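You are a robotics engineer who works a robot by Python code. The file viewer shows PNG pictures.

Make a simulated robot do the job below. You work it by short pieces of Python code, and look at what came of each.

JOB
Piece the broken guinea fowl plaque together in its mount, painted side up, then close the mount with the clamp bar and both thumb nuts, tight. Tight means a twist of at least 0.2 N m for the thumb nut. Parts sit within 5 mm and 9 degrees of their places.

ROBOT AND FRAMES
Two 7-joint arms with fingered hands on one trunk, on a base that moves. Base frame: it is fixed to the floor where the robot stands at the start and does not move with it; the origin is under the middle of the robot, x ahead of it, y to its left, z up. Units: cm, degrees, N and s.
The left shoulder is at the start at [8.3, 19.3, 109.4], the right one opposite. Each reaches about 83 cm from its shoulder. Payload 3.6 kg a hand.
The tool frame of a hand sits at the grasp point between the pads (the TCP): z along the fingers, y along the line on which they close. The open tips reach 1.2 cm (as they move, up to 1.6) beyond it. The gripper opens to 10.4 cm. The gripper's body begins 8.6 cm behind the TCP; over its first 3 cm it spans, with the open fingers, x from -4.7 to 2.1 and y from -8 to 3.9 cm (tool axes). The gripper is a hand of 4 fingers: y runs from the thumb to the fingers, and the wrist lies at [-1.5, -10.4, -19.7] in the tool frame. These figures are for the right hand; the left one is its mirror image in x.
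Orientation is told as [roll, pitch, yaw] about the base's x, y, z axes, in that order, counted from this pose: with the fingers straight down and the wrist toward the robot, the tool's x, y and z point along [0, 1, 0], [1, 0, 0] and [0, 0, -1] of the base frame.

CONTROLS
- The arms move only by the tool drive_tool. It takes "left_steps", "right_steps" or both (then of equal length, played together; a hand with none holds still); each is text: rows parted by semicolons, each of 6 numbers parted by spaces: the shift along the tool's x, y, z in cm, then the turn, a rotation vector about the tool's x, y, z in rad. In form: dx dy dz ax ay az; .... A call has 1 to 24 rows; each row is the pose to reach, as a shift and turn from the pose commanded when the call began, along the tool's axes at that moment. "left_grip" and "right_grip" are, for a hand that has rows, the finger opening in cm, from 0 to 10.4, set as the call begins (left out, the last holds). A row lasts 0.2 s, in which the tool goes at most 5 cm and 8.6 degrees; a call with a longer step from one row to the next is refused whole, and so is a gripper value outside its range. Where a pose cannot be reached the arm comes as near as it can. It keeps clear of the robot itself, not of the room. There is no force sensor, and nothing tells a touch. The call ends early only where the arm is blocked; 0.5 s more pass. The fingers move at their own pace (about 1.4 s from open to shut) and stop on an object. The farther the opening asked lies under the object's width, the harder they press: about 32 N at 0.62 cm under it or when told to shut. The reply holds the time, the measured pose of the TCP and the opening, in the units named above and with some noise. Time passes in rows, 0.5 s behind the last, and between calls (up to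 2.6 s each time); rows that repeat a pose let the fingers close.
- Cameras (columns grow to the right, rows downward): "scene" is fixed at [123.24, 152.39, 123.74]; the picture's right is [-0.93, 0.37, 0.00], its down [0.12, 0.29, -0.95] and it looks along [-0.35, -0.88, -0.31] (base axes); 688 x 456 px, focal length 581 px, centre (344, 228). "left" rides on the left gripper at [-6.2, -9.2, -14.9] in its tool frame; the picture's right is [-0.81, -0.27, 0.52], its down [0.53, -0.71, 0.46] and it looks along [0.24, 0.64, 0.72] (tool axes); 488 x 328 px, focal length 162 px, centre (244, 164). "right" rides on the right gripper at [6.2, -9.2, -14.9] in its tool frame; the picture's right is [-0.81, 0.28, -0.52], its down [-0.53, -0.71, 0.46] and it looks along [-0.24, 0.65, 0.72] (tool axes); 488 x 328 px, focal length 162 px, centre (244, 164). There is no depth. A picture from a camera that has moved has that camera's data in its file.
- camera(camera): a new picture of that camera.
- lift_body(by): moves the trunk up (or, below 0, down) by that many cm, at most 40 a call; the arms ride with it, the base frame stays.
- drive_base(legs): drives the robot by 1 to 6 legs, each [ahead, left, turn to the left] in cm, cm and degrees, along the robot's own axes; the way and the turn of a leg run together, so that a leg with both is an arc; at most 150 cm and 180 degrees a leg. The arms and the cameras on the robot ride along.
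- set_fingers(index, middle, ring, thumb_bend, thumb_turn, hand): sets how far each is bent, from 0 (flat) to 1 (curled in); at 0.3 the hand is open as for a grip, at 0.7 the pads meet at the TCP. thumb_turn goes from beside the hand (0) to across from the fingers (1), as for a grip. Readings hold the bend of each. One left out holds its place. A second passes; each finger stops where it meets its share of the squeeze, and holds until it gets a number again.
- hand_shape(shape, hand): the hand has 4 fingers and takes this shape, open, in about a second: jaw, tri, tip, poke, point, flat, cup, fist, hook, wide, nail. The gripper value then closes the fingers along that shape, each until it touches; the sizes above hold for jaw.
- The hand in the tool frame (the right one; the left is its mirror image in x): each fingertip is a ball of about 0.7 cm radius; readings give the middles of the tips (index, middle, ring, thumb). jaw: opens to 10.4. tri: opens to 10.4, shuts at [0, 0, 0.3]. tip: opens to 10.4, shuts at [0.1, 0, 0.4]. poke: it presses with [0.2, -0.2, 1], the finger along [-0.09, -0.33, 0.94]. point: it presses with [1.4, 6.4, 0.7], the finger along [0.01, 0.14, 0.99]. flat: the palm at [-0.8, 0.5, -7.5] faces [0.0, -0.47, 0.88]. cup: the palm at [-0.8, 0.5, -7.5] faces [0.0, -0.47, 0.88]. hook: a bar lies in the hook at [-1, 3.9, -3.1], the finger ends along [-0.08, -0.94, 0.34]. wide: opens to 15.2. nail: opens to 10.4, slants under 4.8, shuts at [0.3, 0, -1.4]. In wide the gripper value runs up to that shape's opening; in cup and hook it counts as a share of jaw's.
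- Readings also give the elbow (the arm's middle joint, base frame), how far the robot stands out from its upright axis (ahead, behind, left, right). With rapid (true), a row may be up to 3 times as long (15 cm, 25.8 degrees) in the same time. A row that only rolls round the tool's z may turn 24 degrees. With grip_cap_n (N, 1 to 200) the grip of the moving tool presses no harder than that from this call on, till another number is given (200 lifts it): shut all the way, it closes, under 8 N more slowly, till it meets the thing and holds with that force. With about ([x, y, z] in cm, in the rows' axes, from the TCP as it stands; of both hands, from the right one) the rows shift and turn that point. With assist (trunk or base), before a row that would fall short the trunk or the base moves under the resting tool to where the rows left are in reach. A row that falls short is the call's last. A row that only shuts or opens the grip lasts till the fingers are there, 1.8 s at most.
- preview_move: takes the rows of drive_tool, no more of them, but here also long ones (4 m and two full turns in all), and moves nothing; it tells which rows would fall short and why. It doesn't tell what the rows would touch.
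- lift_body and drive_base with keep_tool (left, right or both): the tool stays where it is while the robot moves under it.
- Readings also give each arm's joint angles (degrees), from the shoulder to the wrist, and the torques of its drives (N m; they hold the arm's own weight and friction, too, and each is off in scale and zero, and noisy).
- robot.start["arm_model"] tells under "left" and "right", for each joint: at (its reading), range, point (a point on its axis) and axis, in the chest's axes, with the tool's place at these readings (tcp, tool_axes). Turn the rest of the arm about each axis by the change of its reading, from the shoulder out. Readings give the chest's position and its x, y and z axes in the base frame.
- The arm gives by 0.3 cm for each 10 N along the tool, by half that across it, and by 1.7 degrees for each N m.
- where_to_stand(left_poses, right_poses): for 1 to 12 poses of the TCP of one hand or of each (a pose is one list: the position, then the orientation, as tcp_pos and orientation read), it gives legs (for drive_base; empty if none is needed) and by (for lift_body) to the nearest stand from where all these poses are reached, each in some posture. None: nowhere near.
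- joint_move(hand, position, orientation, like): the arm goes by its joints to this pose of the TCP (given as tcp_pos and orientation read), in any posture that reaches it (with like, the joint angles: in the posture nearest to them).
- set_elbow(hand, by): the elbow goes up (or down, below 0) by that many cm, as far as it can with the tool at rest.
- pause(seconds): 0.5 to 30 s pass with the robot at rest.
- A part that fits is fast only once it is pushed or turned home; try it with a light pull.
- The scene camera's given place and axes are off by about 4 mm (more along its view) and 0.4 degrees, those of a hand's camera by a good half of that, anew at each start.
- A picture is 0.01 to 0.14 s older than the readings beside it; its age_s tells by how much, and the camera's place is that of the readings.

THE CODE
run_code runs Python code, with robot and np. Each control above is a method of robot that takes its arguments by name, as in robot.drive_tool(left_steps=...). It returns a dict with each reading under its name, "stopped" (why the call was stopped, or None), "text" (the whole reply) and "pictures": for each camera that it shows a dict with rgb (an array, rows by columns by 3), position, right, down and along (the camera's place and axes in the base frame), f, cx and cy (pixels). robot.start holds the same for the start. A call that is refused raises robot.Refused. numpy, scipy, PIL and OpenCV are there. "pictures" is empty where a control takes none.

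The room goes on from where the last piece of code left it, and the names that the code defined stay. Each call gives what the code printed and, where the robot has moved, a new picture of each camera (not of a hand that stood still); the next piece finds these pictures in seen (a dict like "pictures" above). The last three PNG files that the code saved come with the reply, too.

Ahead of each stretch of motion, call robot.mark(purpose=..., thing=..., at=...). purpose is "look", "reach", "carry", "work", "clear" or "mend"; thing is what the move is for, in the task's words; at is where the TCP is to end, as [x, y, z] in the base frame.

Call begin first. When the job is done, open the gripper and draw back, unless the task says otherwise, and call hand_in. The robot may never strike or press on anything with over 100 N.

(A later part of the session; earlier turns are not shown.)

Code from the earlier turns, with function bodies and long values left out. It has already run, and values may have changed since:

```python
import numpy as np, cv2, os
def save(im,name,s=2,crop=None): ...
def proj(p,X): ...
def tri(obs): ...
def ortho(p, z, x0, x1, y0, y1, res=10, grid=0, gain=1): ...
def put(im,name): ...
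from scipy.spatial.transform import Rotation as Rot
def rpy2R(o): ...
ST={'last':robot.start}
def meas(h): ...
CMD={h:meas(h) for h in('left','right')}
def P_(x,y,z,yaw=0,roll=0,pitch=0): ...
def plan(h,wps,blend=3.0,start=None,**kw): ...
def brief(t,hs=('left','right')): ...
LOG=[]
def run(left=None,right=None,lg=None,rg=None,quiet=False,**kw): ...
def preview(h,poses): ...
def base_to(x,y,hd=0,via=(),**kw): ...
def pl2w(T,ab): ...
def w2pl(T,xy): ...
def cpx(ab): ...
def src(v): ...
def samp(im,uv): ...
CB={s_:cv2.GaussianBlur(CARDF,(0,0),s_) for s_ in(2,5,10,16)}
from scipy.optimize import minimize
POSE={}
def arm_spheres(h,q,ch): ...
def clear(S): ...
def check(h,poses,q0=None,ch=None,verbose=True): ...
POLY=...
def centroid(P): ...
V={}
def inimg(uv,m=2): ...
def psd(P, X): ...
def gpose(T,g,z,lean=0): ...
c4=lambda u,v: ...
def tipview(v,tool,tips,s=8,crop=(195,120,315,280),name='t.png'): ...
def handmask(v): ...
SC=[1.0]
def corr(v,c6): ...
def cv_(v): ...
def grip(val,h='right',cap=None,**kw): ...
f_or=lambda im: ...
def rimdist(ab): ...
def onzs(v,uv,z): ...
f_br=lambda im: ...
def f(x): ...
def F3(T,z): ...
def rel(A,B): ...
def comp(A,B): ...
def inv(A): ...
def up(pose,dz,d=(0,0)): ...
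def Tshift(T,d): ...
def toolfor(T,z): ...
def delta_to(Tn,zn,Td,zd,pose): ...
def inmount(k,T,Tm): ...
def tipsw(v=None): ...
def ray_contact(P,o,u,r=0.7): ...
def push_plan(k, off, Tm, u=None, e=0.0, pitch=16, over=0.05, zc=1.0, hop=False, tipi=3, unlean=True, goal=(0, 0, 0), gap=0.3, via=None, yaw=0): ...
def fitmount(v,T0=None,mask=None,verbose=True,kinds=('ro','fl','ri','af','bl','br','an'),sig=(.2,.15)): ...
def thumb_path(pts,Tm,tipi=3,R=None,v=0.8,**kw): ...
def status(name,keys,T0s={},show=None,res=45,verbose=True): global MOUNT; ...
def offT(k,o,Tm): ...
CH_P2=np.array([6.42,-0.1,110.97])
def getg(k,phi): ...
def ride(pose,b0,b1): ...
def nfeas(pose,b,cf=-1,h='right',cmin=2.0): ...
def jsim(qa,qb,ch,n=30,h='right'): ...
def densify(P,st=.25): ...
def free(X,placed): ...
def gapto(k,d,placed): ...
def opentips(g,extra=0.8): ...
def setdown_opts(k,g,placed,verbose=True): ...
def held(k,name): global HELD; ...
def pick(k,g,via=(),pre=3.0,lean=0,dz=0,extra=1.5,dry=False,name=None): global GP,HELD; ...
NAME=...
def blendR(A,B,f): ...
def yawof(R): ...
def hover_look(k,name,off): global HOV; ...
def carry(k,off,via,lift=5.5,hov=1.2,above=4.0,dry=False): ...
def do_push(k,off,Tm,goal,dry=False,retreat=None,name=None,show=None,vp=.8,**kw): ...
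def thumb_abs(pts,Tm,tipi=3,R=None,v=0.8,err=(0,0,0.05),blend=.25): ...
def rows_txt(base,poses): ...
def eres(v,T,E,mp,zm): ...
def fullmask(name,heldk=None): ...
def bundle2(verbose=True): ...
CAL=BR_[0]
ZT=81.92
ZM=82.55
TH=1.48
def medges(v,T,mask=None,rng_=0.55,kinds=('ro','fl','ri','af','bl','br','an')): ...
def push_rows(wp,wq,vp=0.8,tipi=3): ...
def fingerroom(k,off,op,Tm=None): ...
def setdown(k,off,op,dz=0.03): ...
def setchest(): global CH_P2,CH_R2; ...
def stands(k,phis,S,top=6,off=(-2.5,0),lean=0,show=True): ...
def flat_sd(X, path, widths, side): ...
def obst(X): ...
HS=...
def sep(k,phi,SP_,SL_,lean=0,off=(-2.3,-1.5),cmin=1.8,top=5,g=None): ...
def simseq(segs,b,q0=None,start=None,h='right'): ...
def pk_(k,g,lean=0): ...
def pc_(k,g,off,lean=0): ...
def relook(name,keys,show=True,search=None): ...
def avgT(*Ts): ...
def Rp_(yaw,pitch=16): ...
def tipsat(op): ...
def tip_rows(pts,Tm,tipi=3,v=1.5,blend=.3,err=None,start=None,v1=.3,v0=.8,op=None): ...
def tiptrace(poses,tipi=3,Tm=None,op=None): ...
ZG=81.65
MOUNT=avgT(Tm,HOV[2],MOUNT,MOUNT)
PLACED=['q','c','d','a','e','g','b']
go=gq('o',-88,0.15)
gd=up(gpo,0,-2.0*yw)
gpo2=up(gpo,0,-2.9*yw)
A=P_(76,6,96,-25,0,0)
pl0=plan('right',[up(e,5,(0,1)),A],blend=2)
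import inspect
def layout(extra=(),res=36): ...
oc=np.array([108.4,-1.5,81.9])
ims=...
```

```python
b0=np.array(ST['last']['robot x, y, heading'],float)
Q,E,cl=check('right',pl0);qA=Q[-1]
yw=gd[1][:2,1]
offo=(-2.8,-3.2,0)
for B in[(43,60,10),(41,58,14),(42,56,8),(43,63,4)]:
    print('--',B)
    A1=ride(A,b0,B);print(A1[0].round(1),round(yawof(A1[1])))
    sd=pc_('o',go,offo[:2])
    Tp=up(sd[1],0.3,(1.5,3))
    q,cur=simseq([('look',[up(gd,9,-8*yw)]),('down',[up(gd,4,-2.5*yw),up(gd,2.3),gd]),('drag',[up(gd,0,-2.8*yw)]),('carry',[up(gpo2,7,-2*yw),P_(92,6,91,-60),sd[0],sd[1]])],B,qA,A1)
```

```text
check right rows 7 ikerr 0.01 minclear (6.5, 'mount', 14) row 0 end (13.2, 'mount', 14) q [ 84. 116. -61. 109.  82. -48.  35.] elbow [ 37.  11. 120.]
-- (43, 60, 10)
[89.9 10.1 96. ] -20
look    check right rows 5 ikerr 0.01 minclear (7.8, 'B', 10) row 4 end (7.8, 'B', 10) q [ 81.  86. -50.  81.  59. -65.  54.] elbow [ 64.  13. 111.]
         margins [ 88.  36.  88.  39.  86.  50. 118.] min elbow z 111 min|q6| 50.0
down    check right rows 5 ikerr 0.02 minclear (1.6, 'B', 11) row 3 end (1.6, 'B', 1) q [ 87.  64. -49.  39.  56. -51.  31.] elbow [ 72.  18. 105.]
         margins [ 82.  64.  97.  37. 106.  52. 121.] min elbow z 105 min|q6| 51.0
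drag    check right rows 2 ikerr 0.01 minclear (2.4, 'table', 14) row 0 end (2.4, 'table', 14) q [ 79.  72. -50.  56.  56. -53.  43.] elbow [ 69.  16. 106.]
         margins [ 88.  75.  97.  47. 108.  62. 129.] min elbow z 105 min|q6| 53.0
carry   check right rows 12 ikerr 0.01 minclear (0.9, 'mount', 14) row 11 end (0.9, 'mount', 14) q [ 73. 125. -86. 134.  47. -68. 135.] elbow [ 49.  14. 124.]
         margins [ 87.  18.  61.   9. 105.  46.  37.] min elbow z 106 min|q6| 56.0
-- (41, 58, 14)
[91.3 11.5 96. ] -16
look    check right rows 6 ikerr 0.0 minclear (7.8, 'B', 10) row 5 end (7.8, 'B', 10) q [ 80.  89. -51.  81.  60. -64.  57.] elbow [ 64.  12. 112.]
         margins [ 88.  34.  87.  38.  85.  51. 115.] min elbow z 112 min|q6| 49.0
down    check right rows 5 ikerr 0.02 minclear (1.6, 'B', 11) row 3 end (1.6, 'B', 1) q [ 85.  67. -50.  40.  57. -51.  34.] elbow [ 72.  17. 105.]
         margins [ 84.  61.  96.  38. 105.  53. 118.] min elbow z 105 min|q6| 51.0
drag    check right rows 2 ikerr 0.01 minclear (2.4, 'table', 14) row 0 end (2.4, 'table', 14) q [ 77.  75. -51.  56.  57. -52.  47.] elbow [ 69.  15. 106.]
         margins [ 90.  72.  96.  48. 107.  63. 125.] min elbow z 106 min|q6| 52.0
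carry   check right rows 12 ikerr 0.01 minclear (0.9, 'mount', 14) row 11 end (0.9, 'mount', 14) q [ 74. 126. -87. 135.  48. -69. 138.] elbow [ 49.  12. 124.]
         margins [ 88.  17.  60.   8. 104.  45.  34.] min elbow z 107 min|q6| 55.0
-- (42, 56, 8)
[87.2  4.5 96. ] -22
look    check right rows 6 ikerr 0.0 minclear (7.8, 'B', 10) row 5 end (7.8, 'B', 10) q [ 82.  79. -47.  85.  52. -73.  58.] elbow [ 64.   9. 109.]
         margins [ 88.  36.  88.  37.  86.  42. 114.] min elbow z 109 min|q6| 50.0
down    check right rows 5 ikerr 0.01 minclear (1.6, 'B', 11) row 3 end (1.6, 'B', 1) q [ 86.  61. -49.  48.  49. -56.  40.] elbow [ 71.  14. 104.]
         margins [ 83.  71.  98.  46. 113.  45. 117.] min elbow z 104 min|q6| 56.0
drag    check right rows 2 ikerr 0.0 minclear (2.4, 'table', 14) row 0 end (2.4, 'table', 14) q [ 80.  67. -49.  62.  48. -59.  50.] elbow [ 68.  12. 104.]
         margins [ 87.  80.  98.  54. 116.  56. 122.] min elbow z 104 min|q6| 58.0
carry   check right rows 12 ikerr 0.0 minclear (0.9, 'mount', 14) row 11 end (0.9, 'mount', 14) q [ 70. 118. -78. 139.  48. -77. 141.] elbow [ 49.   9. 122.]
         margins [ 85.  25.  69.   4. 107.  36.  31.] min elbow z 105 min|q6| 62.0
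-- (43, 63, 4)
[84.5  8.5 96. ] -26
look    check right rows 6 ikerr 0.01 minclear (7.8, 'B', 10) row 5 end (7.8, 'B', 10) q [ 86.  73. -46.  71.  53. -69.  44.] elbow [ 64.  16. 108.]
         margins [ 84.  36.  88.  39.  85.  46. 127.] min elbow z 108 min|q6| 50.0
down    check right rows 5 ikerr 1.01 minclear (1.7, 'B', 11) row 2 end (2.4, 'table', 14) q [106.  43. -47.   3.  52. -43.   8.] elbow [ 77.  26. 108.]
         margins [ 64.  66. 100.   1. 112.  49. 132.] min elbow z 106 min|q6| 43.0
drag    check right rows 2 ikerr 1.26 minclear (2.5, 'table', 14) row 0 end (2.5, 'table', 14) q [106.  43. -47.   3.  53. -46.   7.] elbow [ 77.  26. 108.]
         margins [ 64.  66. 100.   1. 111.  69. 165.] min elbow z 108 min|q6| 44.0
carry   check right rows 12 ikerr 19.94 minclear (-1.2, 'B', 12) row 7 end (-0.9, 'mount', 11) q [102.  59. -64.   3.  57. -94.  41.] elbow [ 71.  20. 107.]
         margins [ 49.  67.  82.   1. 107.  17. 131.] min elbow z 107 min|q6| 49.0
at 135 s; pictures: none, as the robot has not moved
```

```python
robot.mark(purpose='reach',thing=NAME['o'],at=gd[0].round(1).tolist())
run(right=pl0,quiet=True)
base_to(43,60,10);setchest()
L=up(gd,6.5,-5.5*yw)
pl=plan('right',[L],v1=1.0);check('right',pl);pv=preview('right',pl);print(pv)
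if 'every row' in pv.split('\n')[0]:
    run(right=pl,rg=10.4)
    relook('o0',['o','n','m','p'])
    save(np.clip(src(V['o0'])*1.3,0,255).astype(np.uint8),'t.png',2.5)
```

```text
left [69.08, 107.89, 122.16] [0.1, -0.3, 10.4] open 10.35 elbow [44.21, 111.32, 116.8] q [10.5, 94.3, 83.0, 103.7, 98.2, -113.3, 19.8] err [0. 0. 0.]
right [90.07, 10.26, 96.16] [0.0, 0.0, -20.0] open 6.67 elbow [51.09, 12.25, 120.29] q [84.2, 115.8, -60.6, 109.1, 82.2, -48.2, 35.5] err [0. 0. 0.]
t 137.8 base [42.76, 59.56, 10.0] chest [48.96, 61.07, 112.98] stopped None
[  6.37   0.41 112.98] 31.520258066520903
check right rows 6 ikerr 0.01 minclear (4.9, 'B', 10) row 5 end (4.9, 'B', 10) q [ 82.  81. -51.  72.  58. -62.  49.] elbow [ 66.  13. 109.]
every row is in reach
right fingertips at the last pose, as now bent (base frame): [[106.4, 1.7, 87.7], [105.2, 0.5, 87.7], [100.6, 2.5, 93.6], [99.9, 6.6, 87.8]]
right [102.86, 4.04, 87.85] [0.1, -0.1, -43.2] open 9.62 elbow [65.39, 13.17, 109.2] q [81.1, 81.9, -50.8, 72.9, 57.7, -61.4, 50.0] err [-0.07  0.3  -0.3 ]
t 139.6 base [42.8, 59.56, 10.1] chest [48.93, 61.07, 112.98] stopped None
o [108.26  -1.48  44.44  81.92] 0.117 change [ 0.1  -0.07 -0.16]
n [108.88  11.42 -70.41  81.92] 0.023 change [ 0.1  -0.05 -0.21]
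m [108.8   21.29 -95.94  81.92] 0.089 change [ 0.1  -0.08 -0.02]
p [ 98.29  16.96 153.22  81.92] 0.104 change [ 0.08 -0.07 -0.01]
at 140 s; pictures: scene, right, left, o1.png, t.png
```

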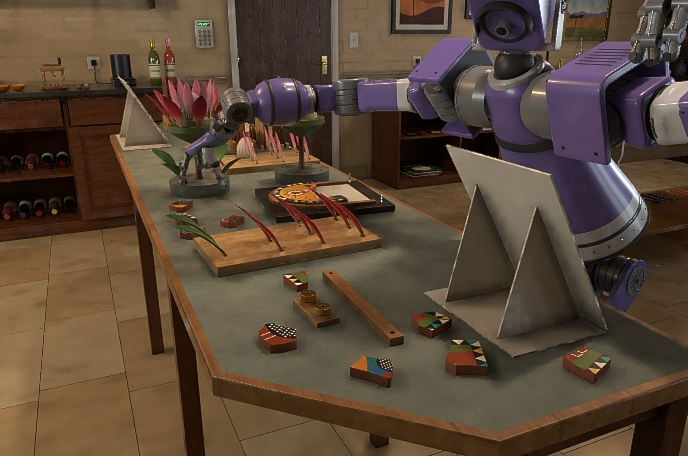

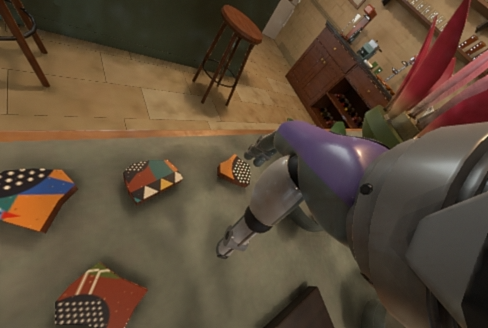

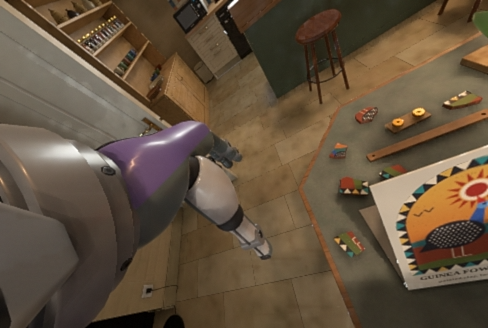

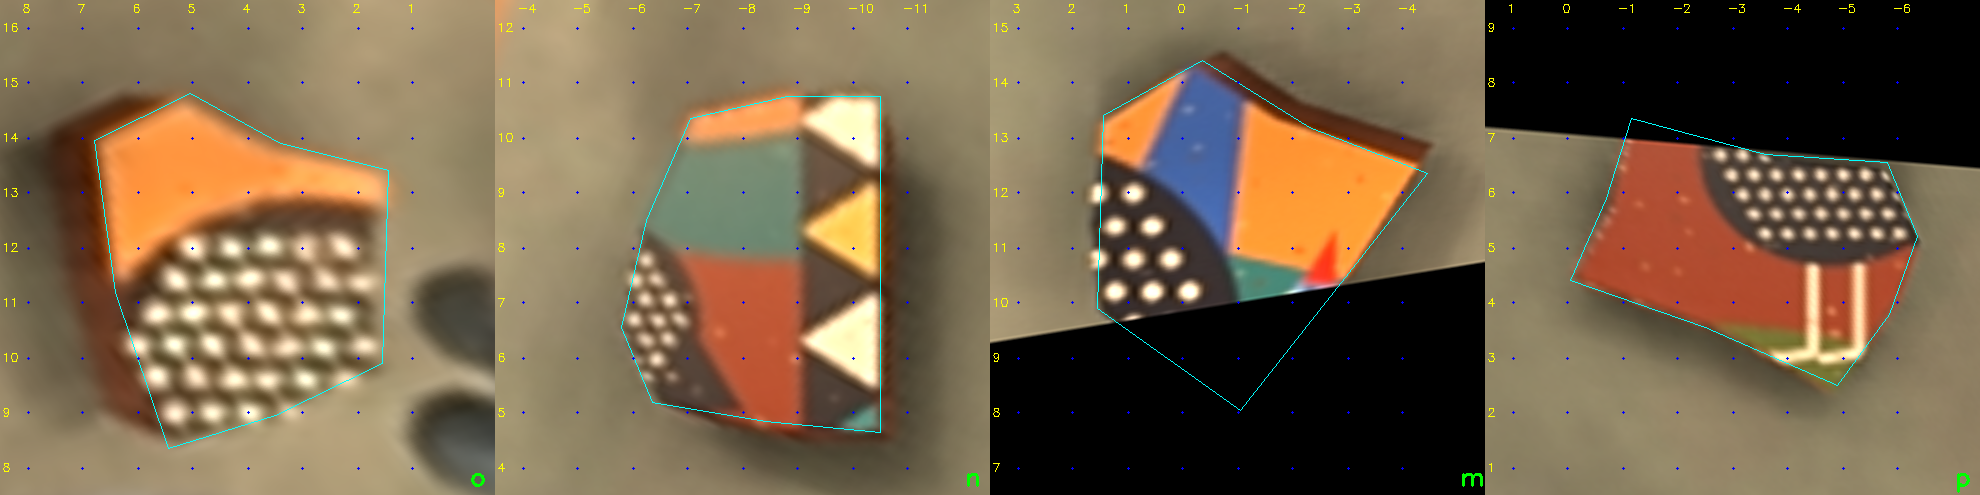

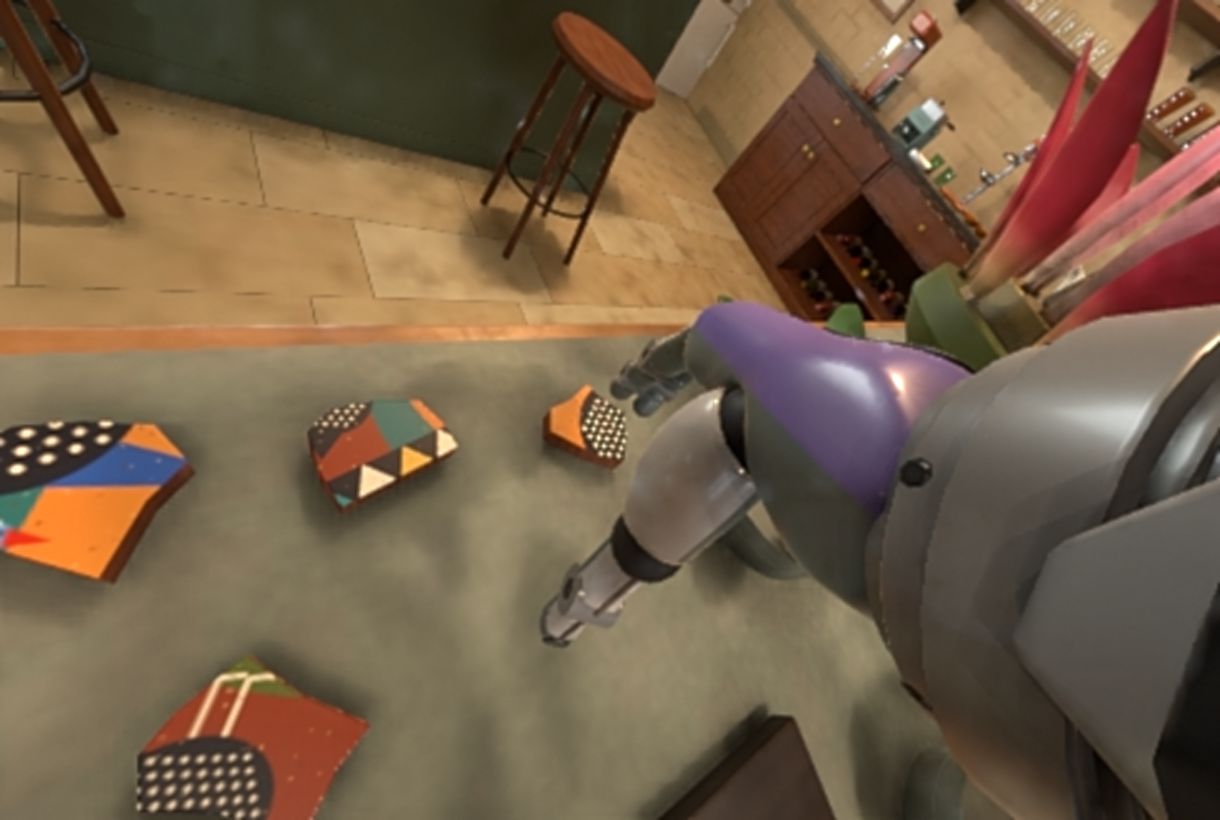

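```python
vc=cv_(V['o0']);print(proj(vc,np.array([[111.3,-6.1,91.7],[111.1,-6,92],[109.3,-8.3,90.6]])))
gp=gpose(POSE['o'],go,ZG);yw=gp[1][:2,1];gd=up(gp,0,-2.0*yw);print(gp[0],gd[0])
pl=plan('right',[up(gd,2.2,-2.5*yw),up(gd,2.0),gd],blend=1.2,v=2.5,v1=.6,acc=1.0)
Q,E,cl=check('right',pl);print(cl);print(preview('right',pl))
print(HS)
print(ST['last']['right_fingertips'])
r=robot.camera(camera='scene');save(r['pictures']['scene']['rgb'],'s.png',6,(130,80,280,230))
```

```text
[[285.38 120.08]
 [286.93 119.81]
 [294.28 135.16]]
[108.48  -1.48  81.65] [107.03  -0.1   81.65]
check right rows 6 ikerr 0.01 minclear (1.5, 'B', 11) row 3 end (1.5, 'B', 1) q [ 88.  64. -50.  40.  56. -52.  32.] elbow [ 72.  18. 105.]
[(3.9, 'B', 10), (3.3, 'B', 11), (2.4, 'B', 11), (1.5, 'B', 11), (1.5, 'B', 1), (1.5, 'B', 1)]
every row is in reach
right fingertips at the last pose, as now bent (base frame): [[111.9, -3.4, 81.3], [110.7, -4.7, 81.2], [104.8, -1.4, 87.1], [102.6, 4.1, 81.5]]
[[  0.1   1.9  -8.8   2.1]
 [ -2.7   1.9  -8.8   2.1]
 [ -1.3  -1.  -10.3   3.3]
 [ -1.3  -4.5 -11.5   3.5]
 [ -1.5  -7.  -15.    4. ]
 [ -1.5 -10.4 -19.7   4.8]
 [ -1.5 -12.3 -22.3   4.3]
 [  6.2  -9.2 -14.9   2.4]
 [  3.   -8.  -14.    2. ]
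 [  0.9   5.3  -4.    1.2]
 [ -1.2   5.3  -4.    1.2]
 [ -3.3   3.8  -4.5   1.6]
 [  0.6   3.8  -6.8   1.4]
 [  0.   -4.   -5.5   1.7]
 [  0.   -4.7  -2.3   1.1]]
[[0.92, 5.9, 0.32], [-0.82, 5.85, 0.32], [-2.43, -0.71, -5.54], [-0.04, -5.99, 0.06]]
at 142 s; pictures: scene, s.png
```

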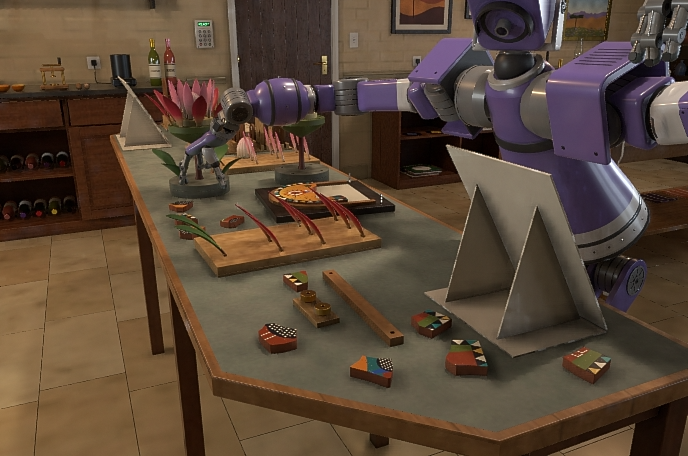

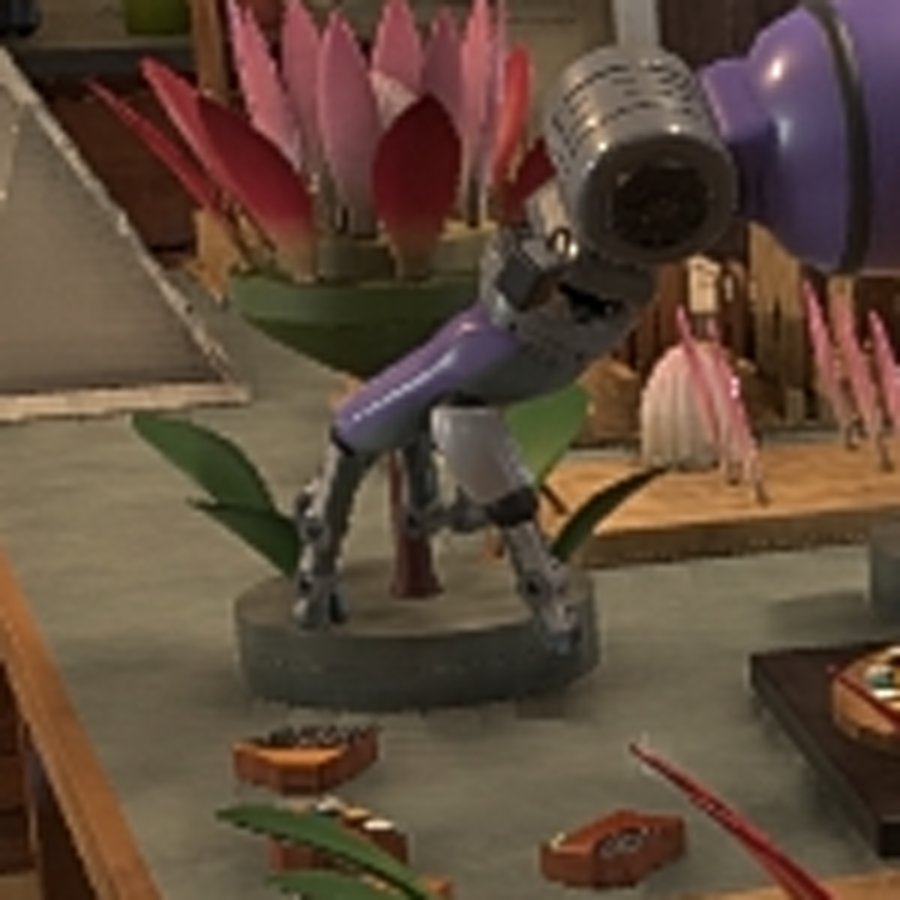

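```python
print(CAL.keys())
S_=corr(V['S1'],CAL['scene']) if 'scene' in CAL else V['S1']
print(proj(S_,np.array([[111.3,-6.1,91.7],[111.1,-6,92],[108.3,-1.5,81.9]])))
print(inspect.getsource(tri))
print(tri([(S_,(161.5,163.6)),(vc,(288,119))]) )
```

```text
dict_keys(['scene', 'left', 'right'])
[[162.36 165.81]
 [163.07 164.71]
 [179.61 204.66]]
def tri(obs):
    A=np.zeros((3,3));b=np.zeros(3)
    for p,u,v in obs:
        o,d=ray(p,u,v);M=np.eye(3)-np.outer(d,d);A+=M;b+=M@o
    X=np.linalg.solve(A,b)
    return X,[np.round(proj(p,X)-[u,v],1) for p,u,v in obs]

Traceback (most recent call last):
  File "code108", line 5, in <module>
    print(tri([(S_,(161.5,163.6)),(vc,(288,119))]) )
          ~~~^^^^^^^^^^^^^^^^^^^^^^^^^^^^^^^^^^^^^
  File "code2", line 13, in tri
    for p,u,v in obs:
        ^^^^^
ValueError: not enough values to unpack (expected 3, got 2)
at 142 s; pictures: none, as the robot has not moved
```

```python
robot.mark(purpose='reach',thing=NAME['o'],at=gd[0].round(1).tolist())
run(right=pl)
print('tips',tipsw()[[3,0,1]].round(2))
g2=up(gp,0,-2.7*yw)
run(right=[up(gp,0,-2.35*yw),g2,g2],rg=6.0)
print(ST['last']['right_fingertips'])
old=POSE['o'].copy();POSE['o']=old+np.r_[-2.2*yw,0]
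relook('o1',['o'],search=(1.2,10))
save(np.clip(src(V['o1'])*1.3,0,255).astype(np.uint8),'t.png',2.5)
print('grip pose now',gpose(POSE['o'],go,ZG)[0],yawof(gpose(POSE['o'],go,ZG)[1]),meas('right')[0])
```

```text
right [107.05, -0.04, 81.55] [0.1, 0.0, -43.2] open 9.62 elbow [72.15, 17.58, 104.8] q [86.8, 64.6, -49.4, 40.1, 56.0, -51.6, 31.4] err [ 0.02  0.06 -0.1 ]
t 144.1 base [42.8, 59.56, 10.1] chest [48.94, 61.07, 112.98] stopped None
tips [[102.66   4.03  81.49]
 [111.98  -3.41  81.23]
 [110.75  -4.64  81.23]]
right [106.39, 0.45, 81.65] [0.1, 0.0, -43.2] open 6.8 elbow [71.42, 17.36, 104.61] q [84.4, 66.9, -49.5, 45.2, 55.9, -52.3, 35.0] err [-0.13  0.07  0.  ]
t 145.2 base [42.8, 59.56, 10.1] chest [48.94, 61.07, 112.98] stopped None
[[0.79, 4.5, 0.53], [-0.88, 4.29, 0.39], [-2.45, -0.74, -5.61], [-0.07, -3.57, 0.34]]
o [106.95  -0.27  49.72  81.92] 0.154 change [ 0.28 -0.31  5.28]
grip pose now [107.16  -0.25  81.65] -38.280560260451544 [106.39   0.45  81.65]
at 145 s; pictures: scene, right, o1.png, t.png
```

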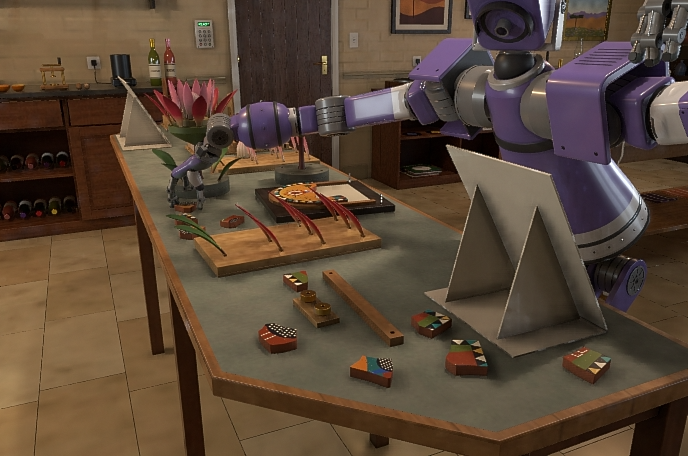

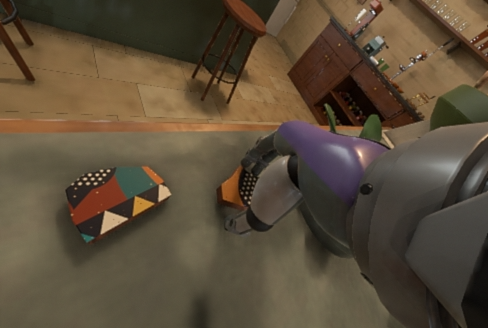

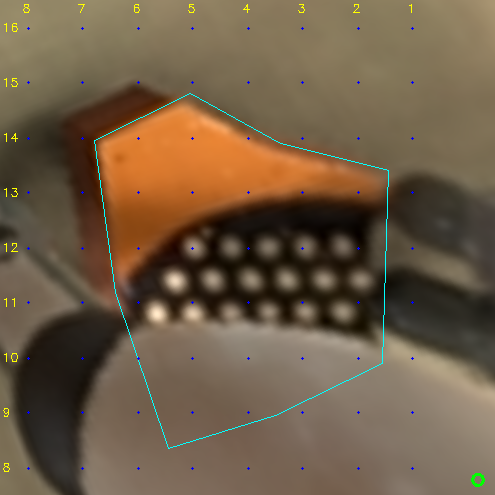

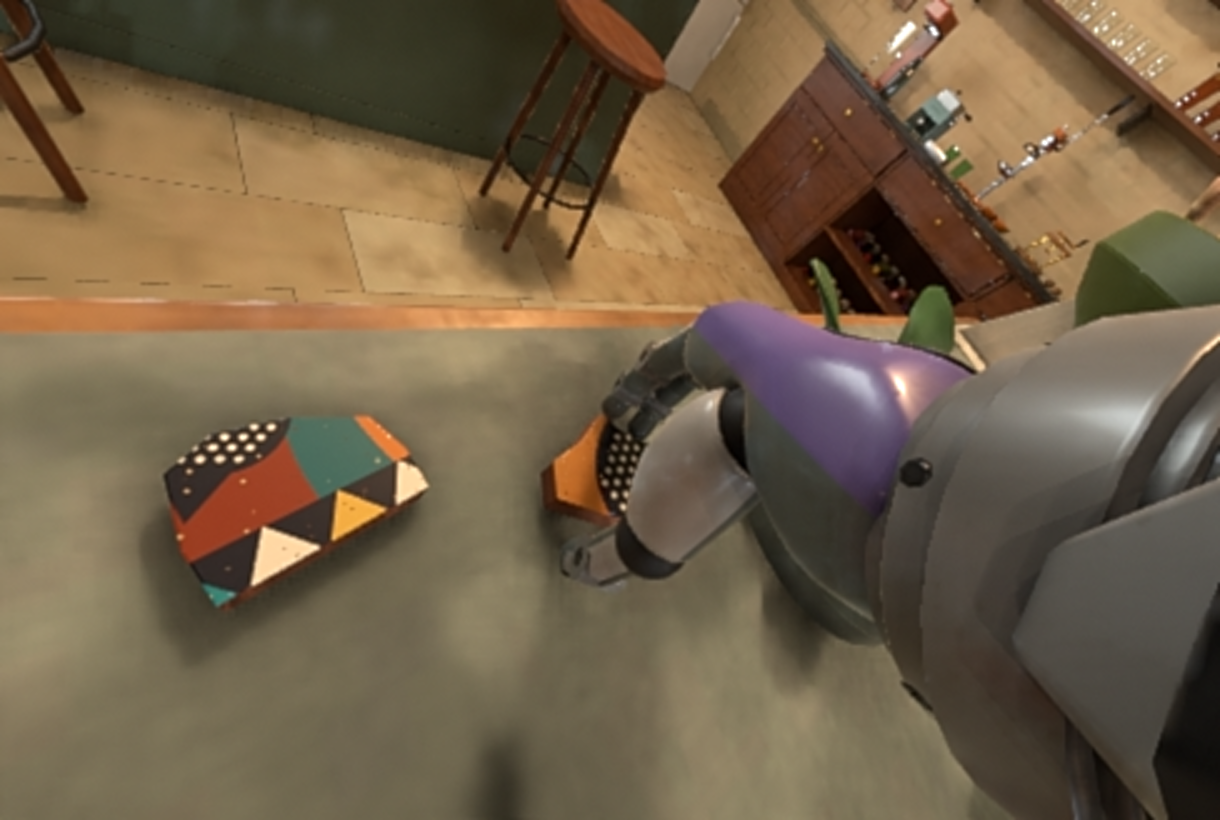

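```python
gp2=gpose(POSE['o'],go,ZG);GP=(gp2[0]-np.r_[.25*yw,0],rpy2R([0,0,-41.5]))
robot.mark(purpose='reach',thing=NAME['o'],at=GP[0].round(1).tolist())
run(right=[GP,GP],rg=0,grip_cap_n=14,quiet=True)
print(ST['last']['right_opening'],ST['last']['right_fingertips'])
T=held('o','og');print(ST['last']['right_fingertips'])
fingerroom('o',(-2.8,-3.2,0),5.8)
setdown_opts('o',go,PLACED);
```

```text
5.08 [[0.91, 3.47, 0.36], [-0.88, 3.42, 0.48], [-2.59, -0.69, -5.47], [-0.01, -2.96, 0.33]]
in hand [106.91  -0.27  45.56  81.92] 0.157 moved [-0.04  0.01] -4.2 opening 5.08 tips z [0.79 0.75 0.62]
right [107.07, -0.12, 81.55] [0.1, 0.1, -41.5] open 5.08 elbow [72.19, 17.62, 104.87] q [86.6, 64.6, -48.8, 39.5, 57.3, -50.9, 28.6] err [ 0.09 -0.04 -0.1 ]
t 146.1 base [42.8, 59.56, 10.1] chest [48.93, 61.07, 112.98] stopped None
[[0.91, 3.47, 0.36], [-0.88, 3.42, 0.48], [-2.59, -0.69, -5.47], [-0.01, -2.96, 0.33]]
finger room [0.2  2.09 3.41] [[8.9, 4.6], [10.2, -2.7], [8.4, -2.8]] shard gap 1.57
o -88 open 5.9 (dir,s,gap@1,contact angle,thumb room,centre a) [(20.0, 5.8, 0.03, 6.0, 1.8, 6.2), (25.0, 5.8, 0.11, 1.0, 2.1, 6.4), (30.0, 5.5, 0.2, -4.0, 2.4, 6.9), (35.0, 5.3, 0.29, -9.0, 2.6, 7.3), (40.0, 5.1, 0.36, -14.0, 2.9, 7.8), (45.0, 4.9, 0.28, -19.0, 3.3, 8.2), (50.0, 4.3, 0.2, -24.0, 3.4, 8.9), (55.0, 3.8, 0.11, -3.0, 3.3, 9.5), (60.0, 3.4, 0.02, 21.0, 3.0, 10.0)]
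at 146 s; pictures: scene, right, t.png
```

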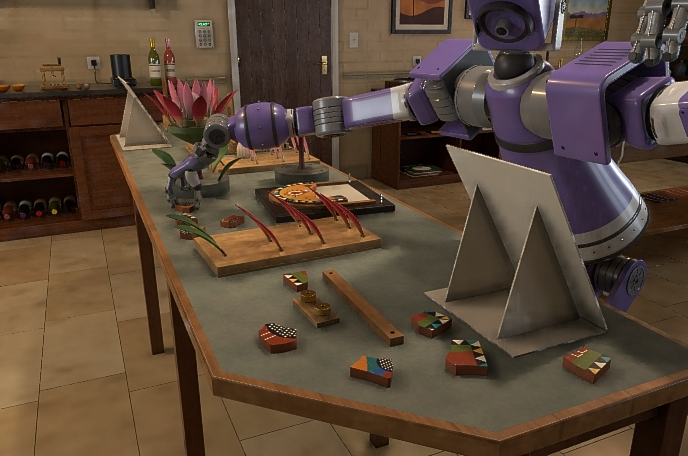

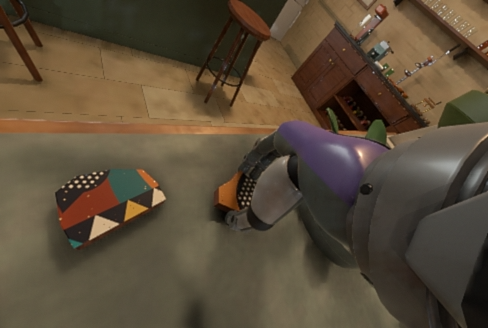

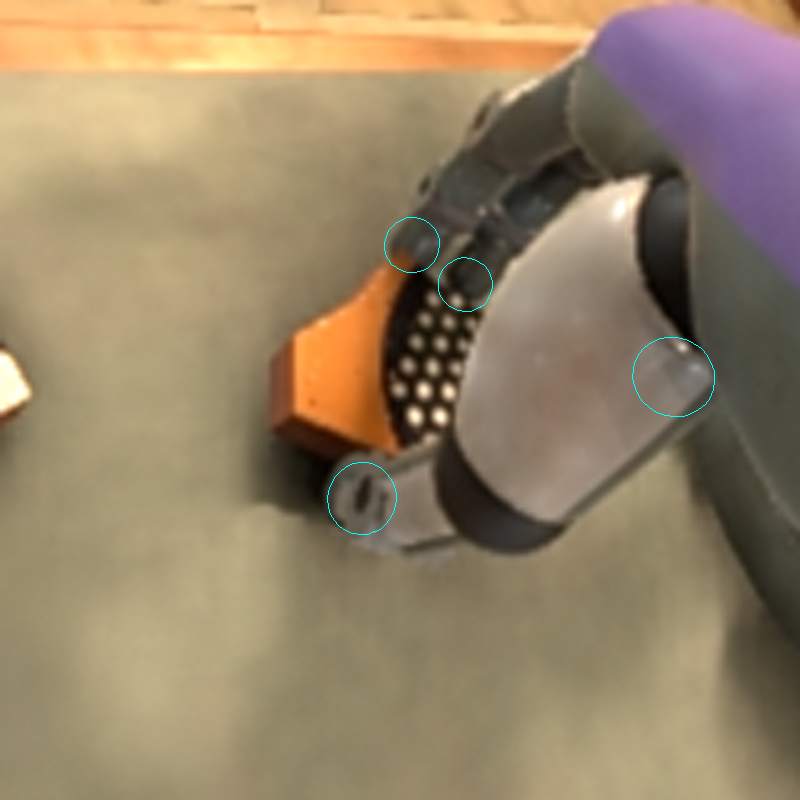

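```python
offo=(-3.3,-3.5,0);fingerroom('o',offo,5.7)
c0=CMD['right'];y0=yawof(c0[1])
via=[(c0[0][0]-.3*yw[0],c0[0][1]-.3*yw[1],c0[0][2]+1.3,y0),(c0[0][0]-5*yw[0],c0[0][1]-5*yw[1],86,y0),(92,6,89.5,-58)]
pl=carry('o',offo,via,lift=0,hov=1.9,above=5,dry=True)
Q,E,cl=check('right',pl);print(cl)
if min(c[0] for c in cl)>1.2 and 'every row' in preview('right',pl): carry('o',offo,via,lift=0,hov=1.9,above=5)
```

```text
finger room [0.46 2.39 3.63] [[8.4, 4.3], [9.7, -2.9], [7.9, -3.0]] shard gap 2.02
check right rows 13 ikerr 0.01 minclear (2.1, 'B', 11) row 0 end (2.8, 'mount', 14) q [ 73. 129. -84. 136.  49. -66. 132.] elbow [ 47.  15. 125.]
every row is in reach set-down [69.26  8.51 83.66] -42 -> -90
check right rows 13 ikerr 0.01 minclear (2.1, 'B', 11) row 0 end (2.8, 'mount', 14) q [ 73. 129. -84. 136.  49. -66. 132.] elbow [ 47.  15. 125.]
[(2.1, 'B', 11), (3.4, 'B', 11), (6.0, 'B', 10), (7.1, 'B', 11), (5.8, 'B', 11), (6.0, 'B', 10), (6.4, 'mount', 14), (6.3, 'mount', 14), (6.1, 'mount', 14), (6.0, 'mount', 14), (5.4, 'mount', 14), (3.8, 'mount', 14), (2.8, 'mount', 14)]
check right rows 13 ikerr 0.01 minclear (2.1, 'B', 11) row 0 end (2.8, 'mount', 14) q [ 73. 129. -84. 136.  49. -66. 132.] elbow [ 47.  15. 125.]
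every row is in reach set-down [69.26  8.51 83.66] -42 -> -90
right [69.24, 8.37, 85.47] [0.1, 0.1, -90.1] open 4.28 elbow [46.18, 14.82, 124.06] q [77.3, 129.0, -86.1, 135.9, 48.6, -68.0, 129.9] err [-0.02 -0.14 -0.09]
t 149.3 base [42.8, 59.56, 10.1] chest [48.95, 61.06, 112.96] stopped None
mount [60.65  8.36 -3.5 ] {'ro': (118, -0.02), 'af': (13, -0.01), 'an': (30, -0.02), 'br': (32, 0.0)}
hover: pred [-3.31 -3.59  0.46] seen [-3.23 -3.46  0.05] 0.219 height 1.81 opening 4.28 want (-3.3, -3.5, 0)
    q [0.09 0.11 0.19] 0.02 was [0.1 0.  0. ]
    c [0.13 0.05 0.4 ] 0.01 was [ 0.08 -0.05  0.  ]
    d [-0.01  0.17  0.38] 0.04 was [0.05 0.08 0.3 ]
    a [-0.03  0.21  2.42] 0.04 was [0.  0.1 2.2]
    e [0.03 0.06 1.65] 0.14 was [0.08 0.   1.5 ]
    g [ 0.14 -0.05  0.04] 0.01 was [ 0.12 -0.14  0.  ]
    b [ 0.18  0.07 -0.3 ] 0.04 was [ 0.06 -0.08 -1.5 ]
at 149 s; pictures: scene, right
```

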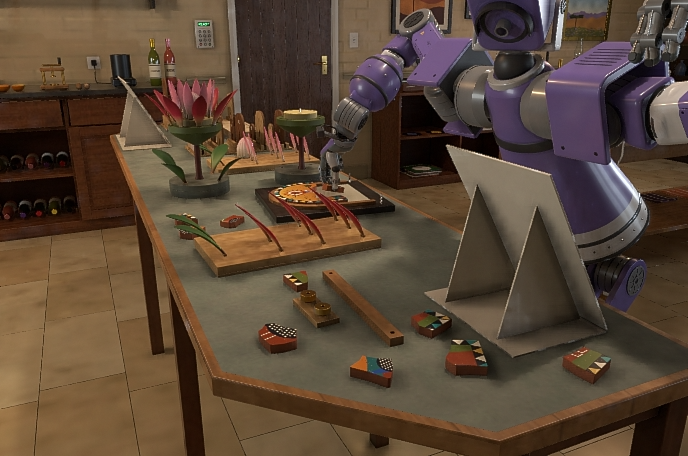

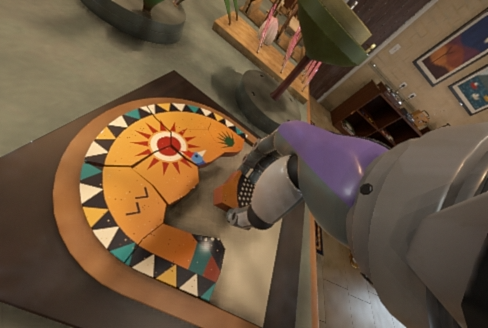

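```python
print(ST['last']['right_fingertips'],[ (round(t['time'],1) if 'time' in t else None,t['right_opening']) for t in LOG[-4:]])
print([k for k in ST['last'].keys()])
v=V['oh'];put(np.hstack([tipview(V['og'],V['og']['tool'],V['og']['tips'],5,(190,120,310,260)),tipview(v,v['tool'],v['tips'],5,(190,120,310,260))]),'t.png')
print(ST['last'].get('right_finger bends'))
```

```text
[[0.87, 3.03, 0.39], [-0.87, 2.86, 0.48], [-2.52, -0.51, -6.53], [-0.08, -2.67, 0.31]] [(144.1, 9.62), (145.2, 6.8), (146.1, 5.08), (149.3, 4.28)]
['stopped', 'text', 'time', 'left_tcp_pos', 'left_orientation', 'left_opening', 'left_shape', 'left_bend', 'left_fingertips', 'left_joint angles', 'left_joint torques', 'left_elbow', 'right_tcp_pos', 'right_orientation', 'right_opening', 'right_shape', 'right_bend', 'right_fingertips', 'right_joint angles', 'right_joint torques', 'right_elbow', 'trunk travel left (down, up)', 'robot x, y, heading', 'stands out', 'chest position', 'chest axes', 'pictures', 'arm_model', "left joints allow a turn about the tool's z of", "right joints allow a turn about the tool's z of"]
None
at 149 s; pictures: t.png
```

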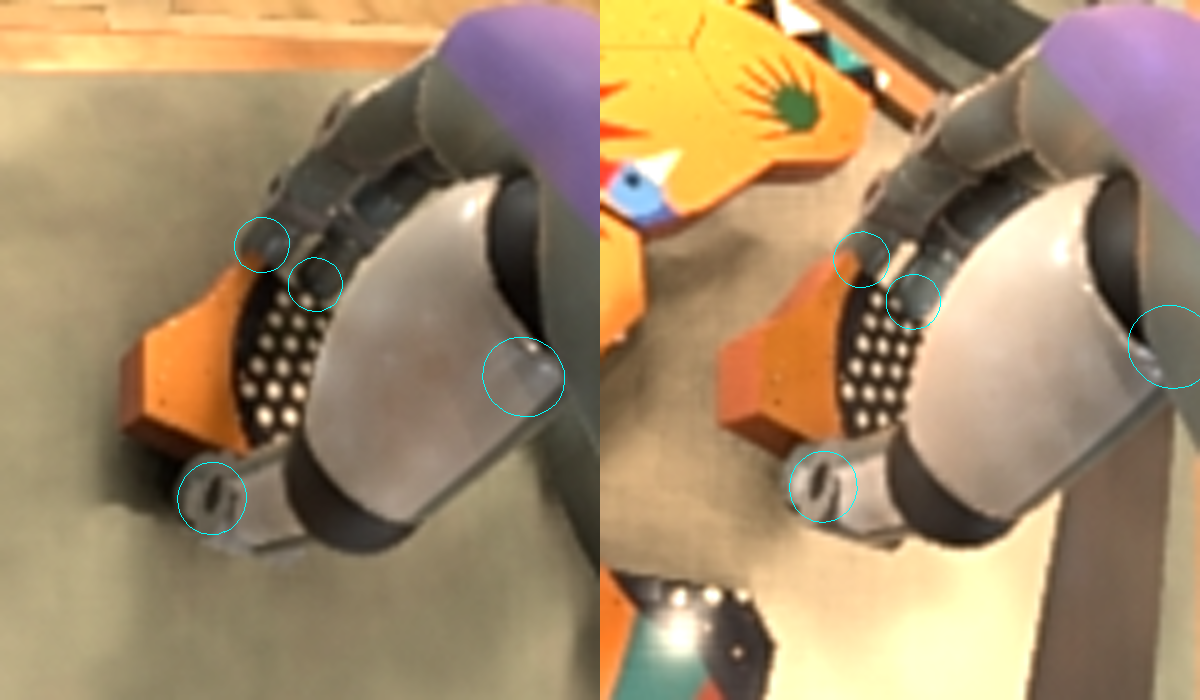

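```python
def reg6(v,k,T0,z,mask,marg=.2,inits=((0,0),)):
    poly=POLY[k];st=0.08;lo=poly.min(0);hi=poly.max(0);GG=np.stack(np.meshgrid(np.arange(lo[0],hi[0],st),np.arange(lo[1],hi[1],st),indexing='ij'),-1);sh=GG.shape[:2];G=GG.reshape(-1,2)
    c=centroid(poly);im=np.sqrt(np.maximum(src(v),0)+4)
    def RR(y): return Rot.from_euler('z',y[2],degrees=True).as_matrix()@Rot.from_rotvec(np.radians([y[4],y[5],0])).as_matrix()
    def pts(y,G_): return np.c_[(G_-c)*SC[0],np.zeros(len(G_))]@RR(y).T+[y[0],y[1],y[3]]
    ins=psd(poly,G)[0]<-marg;res=[]
    for i0 in inits:
        x=np.r_[pl2w(T0,c),T0[2],z,i0]
        for sg in(10,2):
            uv=proj(v,pts(x,G));keep=ins&inimg(uv,3)&(samp(mask.astype(np.float32),uv)[:,0]<0.1)
            M=keep.reshape(sh).astype(np.float32)[...,None];hs=(0.7 if sg<=2 else 1.5)/st
            Mb=cv2.GaussianBlur(M,(0,0),hs,borderType=cv2.BORDER_CONSTANT)[...,None]+1e-6
            def hp(A_):
                A_=A_.reshape(*sh,3);return ((A_-cv2.GaussianBlur(A_*M,(0,0),hs,borderType=cv2.BORDER_CONSTANT)/Mb)*M)
            ref=hp(np.sqrt(samp(CB[sg],cpx(G))+4));ref/=np.sqrt((ref**2).sum())
            imb=cv2.GaussianBlur(im,(0,0),2.3 if sg>2 else .7)
            def cost(y):
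                A_=hp(samp(imb,proj(v,pts(y,G))-.5));return 1-float((A_*ref).sum(dtype=np.float64)/np.sqrt((A_*A_).sum(dtype=np.float64)+1e-9))+.05*(y[3]-z)**2
            r_=minimize(cost,x,method='Nelder-Mead',options=dict(initial_simplex=x+np.r_[np.zeros((1,6)),np.diag([.12,.12,2,.2,4,4])],xatol=.01,fatol=1e-5,maxfev=900));x=r_.x
        res.append((r_.fun,x));print(round(r_.fun,3),x)
    f,x=min(res,key=lambda a:a[0]);return x,pts,RR
vc=cv_(V['oh']);hm=handmask(V['oh'])
x6,pts6,RR6=reg6(vc,'o',HOV[0],HOV[1],hm,inits=((0,0),(0,-12),(5,-20)))
top=pts6(x6,POLY['o']);bot=top-TH*RR6(x6)[:,2];print('bottom heights',(bot[:,2]-ZM).round(2))
im=cv2.resize(np.clip(src(V['oh'])*1.4,0,255).astype(np.uint8)[140:240,200:300],None,fx=8,fy=8,interpolation=cv2.INTER_CUBIC)
for P,col in((top,(0,255,255)),(bot,(255,0,255))): cv2.polylines(im,[((proj(vc,P)-[200,140])*8).round().astype(np.int32)],True,col,1,cv2.LINE_AA)
put(im,'t.png')
r=robot.camera(camera='scene');save(r['pictures']['scene']['rgb'],'s.png',10,(295,150,375,215))
```

```text
0.076 [ 69.16   8.52  -0.54  85.78   4.02 -14.58]
0.078 [ 69.15   8.5   -0.48  85.76   3.72 -14.74]
0.083 [ 69.18   8.54  -0.24  85.83   3.47 -14.93]
bottom heights [2.56 2.65 2.31 2.05 1.19 1.08 1.07 1.84]
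at 149 s; pictures: t.png, s.png
```

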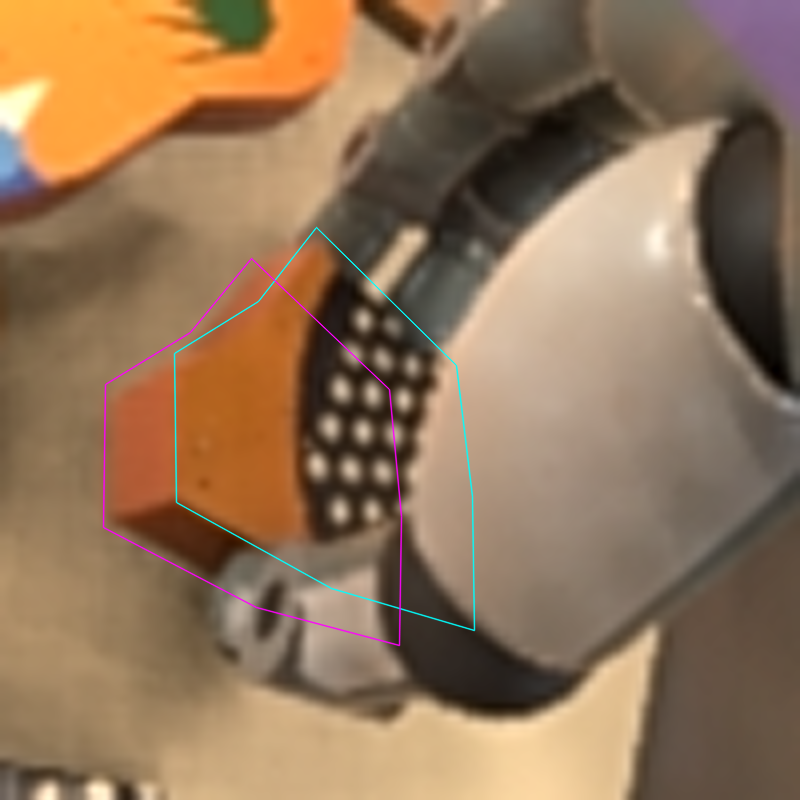

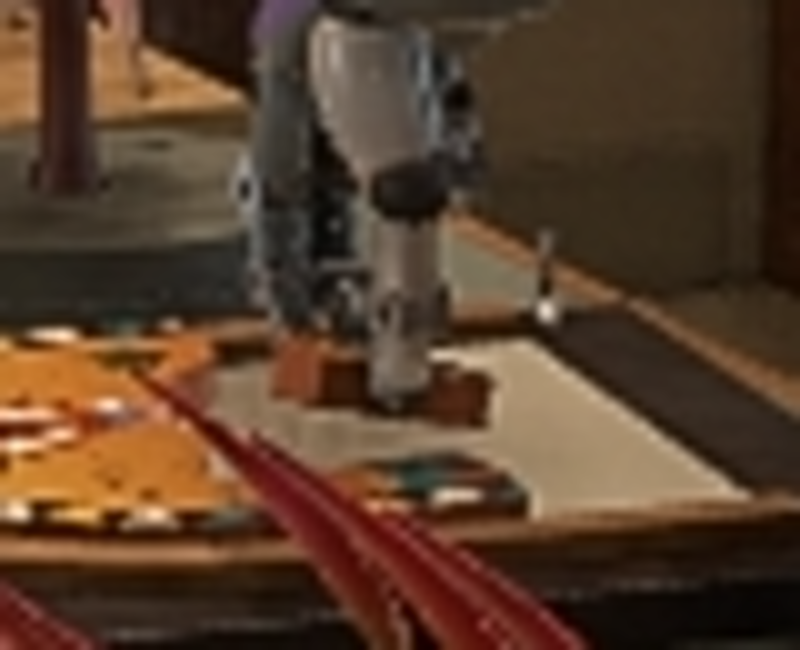

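```python
robot.mark(purpose='carry',thing=NAME['o'],at=[69.2,8.5,83.8])
c0=CMD['right'];run(right=plan('right',[up(c0,-1.68,(0,.05))],v=.6,v1=.35),quiet=True);brief(None,['right']);grip(5.6,quiet=True)
Tm,o=status('os','o',{'o':offo},show=(2,19,-8,12));print('tips',np.c_[w2pl(Tm,tipsw()[:,:2]),tipsw()[:,2]-ZM][[3,0,1]].round(2).tolist())
oo=o['o'][0]
pl=do_push('o',oo,MOUNT,(0.02,0.03,0),dry=True,pitch=14,zc=.85,gap=.4,over=.15,hop=True,yaw=0)
```

```text
right [69.3, 8.48, 83.89] [0.0, 0.1, -90.1] open 4.28 elbow [47.47, 14.03, 123.11] q [77.1, 126.6, -88.4, 135.0, 45.9, -67.7, 132.3] err [ 0.04 -0.08  0.01]
t 150.4 base [42.8, 59.56, 10.1] chest [48.94, 61.08, 112.96] stopped None
tips [[0.88, 3.5, 0.4], [-0.79, 3.5, 0.38], [-2.45, -0.64, -5.6], [-0.02, -3.65, 0.32]]
mount [60.54  8.26 -3.08] {'ro': (116, 0.06), 'af': (13, 0.0), 'an': (25, 0.05)}
o [-3.21 -3.44  2.74] 0.054
tips [[8.42, 4.36, 0.99], [9.69, -2.74, 0.89], [8.02, -2.82, 0.91]]
push o ball [ 6.   -1.94] -> [9.21 1.76] contact angle -18 thumb now [8.3  4.26] err [-0.08 -0.05 -0.02]
check right rows 15 ikerr 0.01 minclear (0.6, 'mount', 14) row 5 end (0.6, 'mount', 14) q [ 77. 121. -90. 136.  33. -83. 141.] elbow [ 49.  13. 121.]
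every row is in reach
[[8.4, 4.3, 2.9], [9.6, -2.8, 2.8], [8.0, -2.9, 2.8]]
[[7.4, 1.7, 2.9], [8.6, -5.3, 3.5], [7.0, -5.4, 3.5]]
[[6.4, -0.6, 2.9], [7.7, -7.6, 4.1], [6.0, -7.6, 4.2]]
[[5.8, -2.2, 2.9], [7.1, -9.1, 4.6], [5.4, -9.2, 4.6]]
[[5.8, -2.2, 1.7], [7.1, -9.1, 3.3], [5.4, -9.2, 3.4]]
[[5.8, -2.2, 0.9], [7.1, -9.1, 2.5], [5.4, -9.2, 2.5]]
[[6.3, -1.6, 0.9], [7.5, -8.5, 2.5], [5.9, -8.6, 2.5]]
[[6.8, -1.1, 0.9], [8.0, -8.0, 2.5], [6.4, -8.0, 2.5]]
[[7.3, -0.5, 0.9], [8.5, -7.4, 2.5], [6.9, -7.5, 2.5]]
[[7.8, 0.1, 0.9], [9.1, -6.8, 2.5], [7.4, -6.9, 2.5]]
[[8.3, 0.7, 0.9], [9.6, -6.2, 2.5], [7.9, -6.3, 2.5]]
[[8.7, 1.2, 0.9], [10.0, -5.7, 2.5], [8.3, -5.8, 2.5]]
[[9.1, 1.6, 0.9], [10.3, -5.3, 2.5], [8.7, -5.4, 2.5]]
[[9.3, 1.8, 0.9], [10.5, -5.1, 2.5], [8.9, -5.2, 2.5]]
[[9.3, 1.8, 0.9], [10.5, -5.1, 2.5], [8.9, -5.2, 2.5]]
at 152 s; pictures: scene, right, o1.png
```

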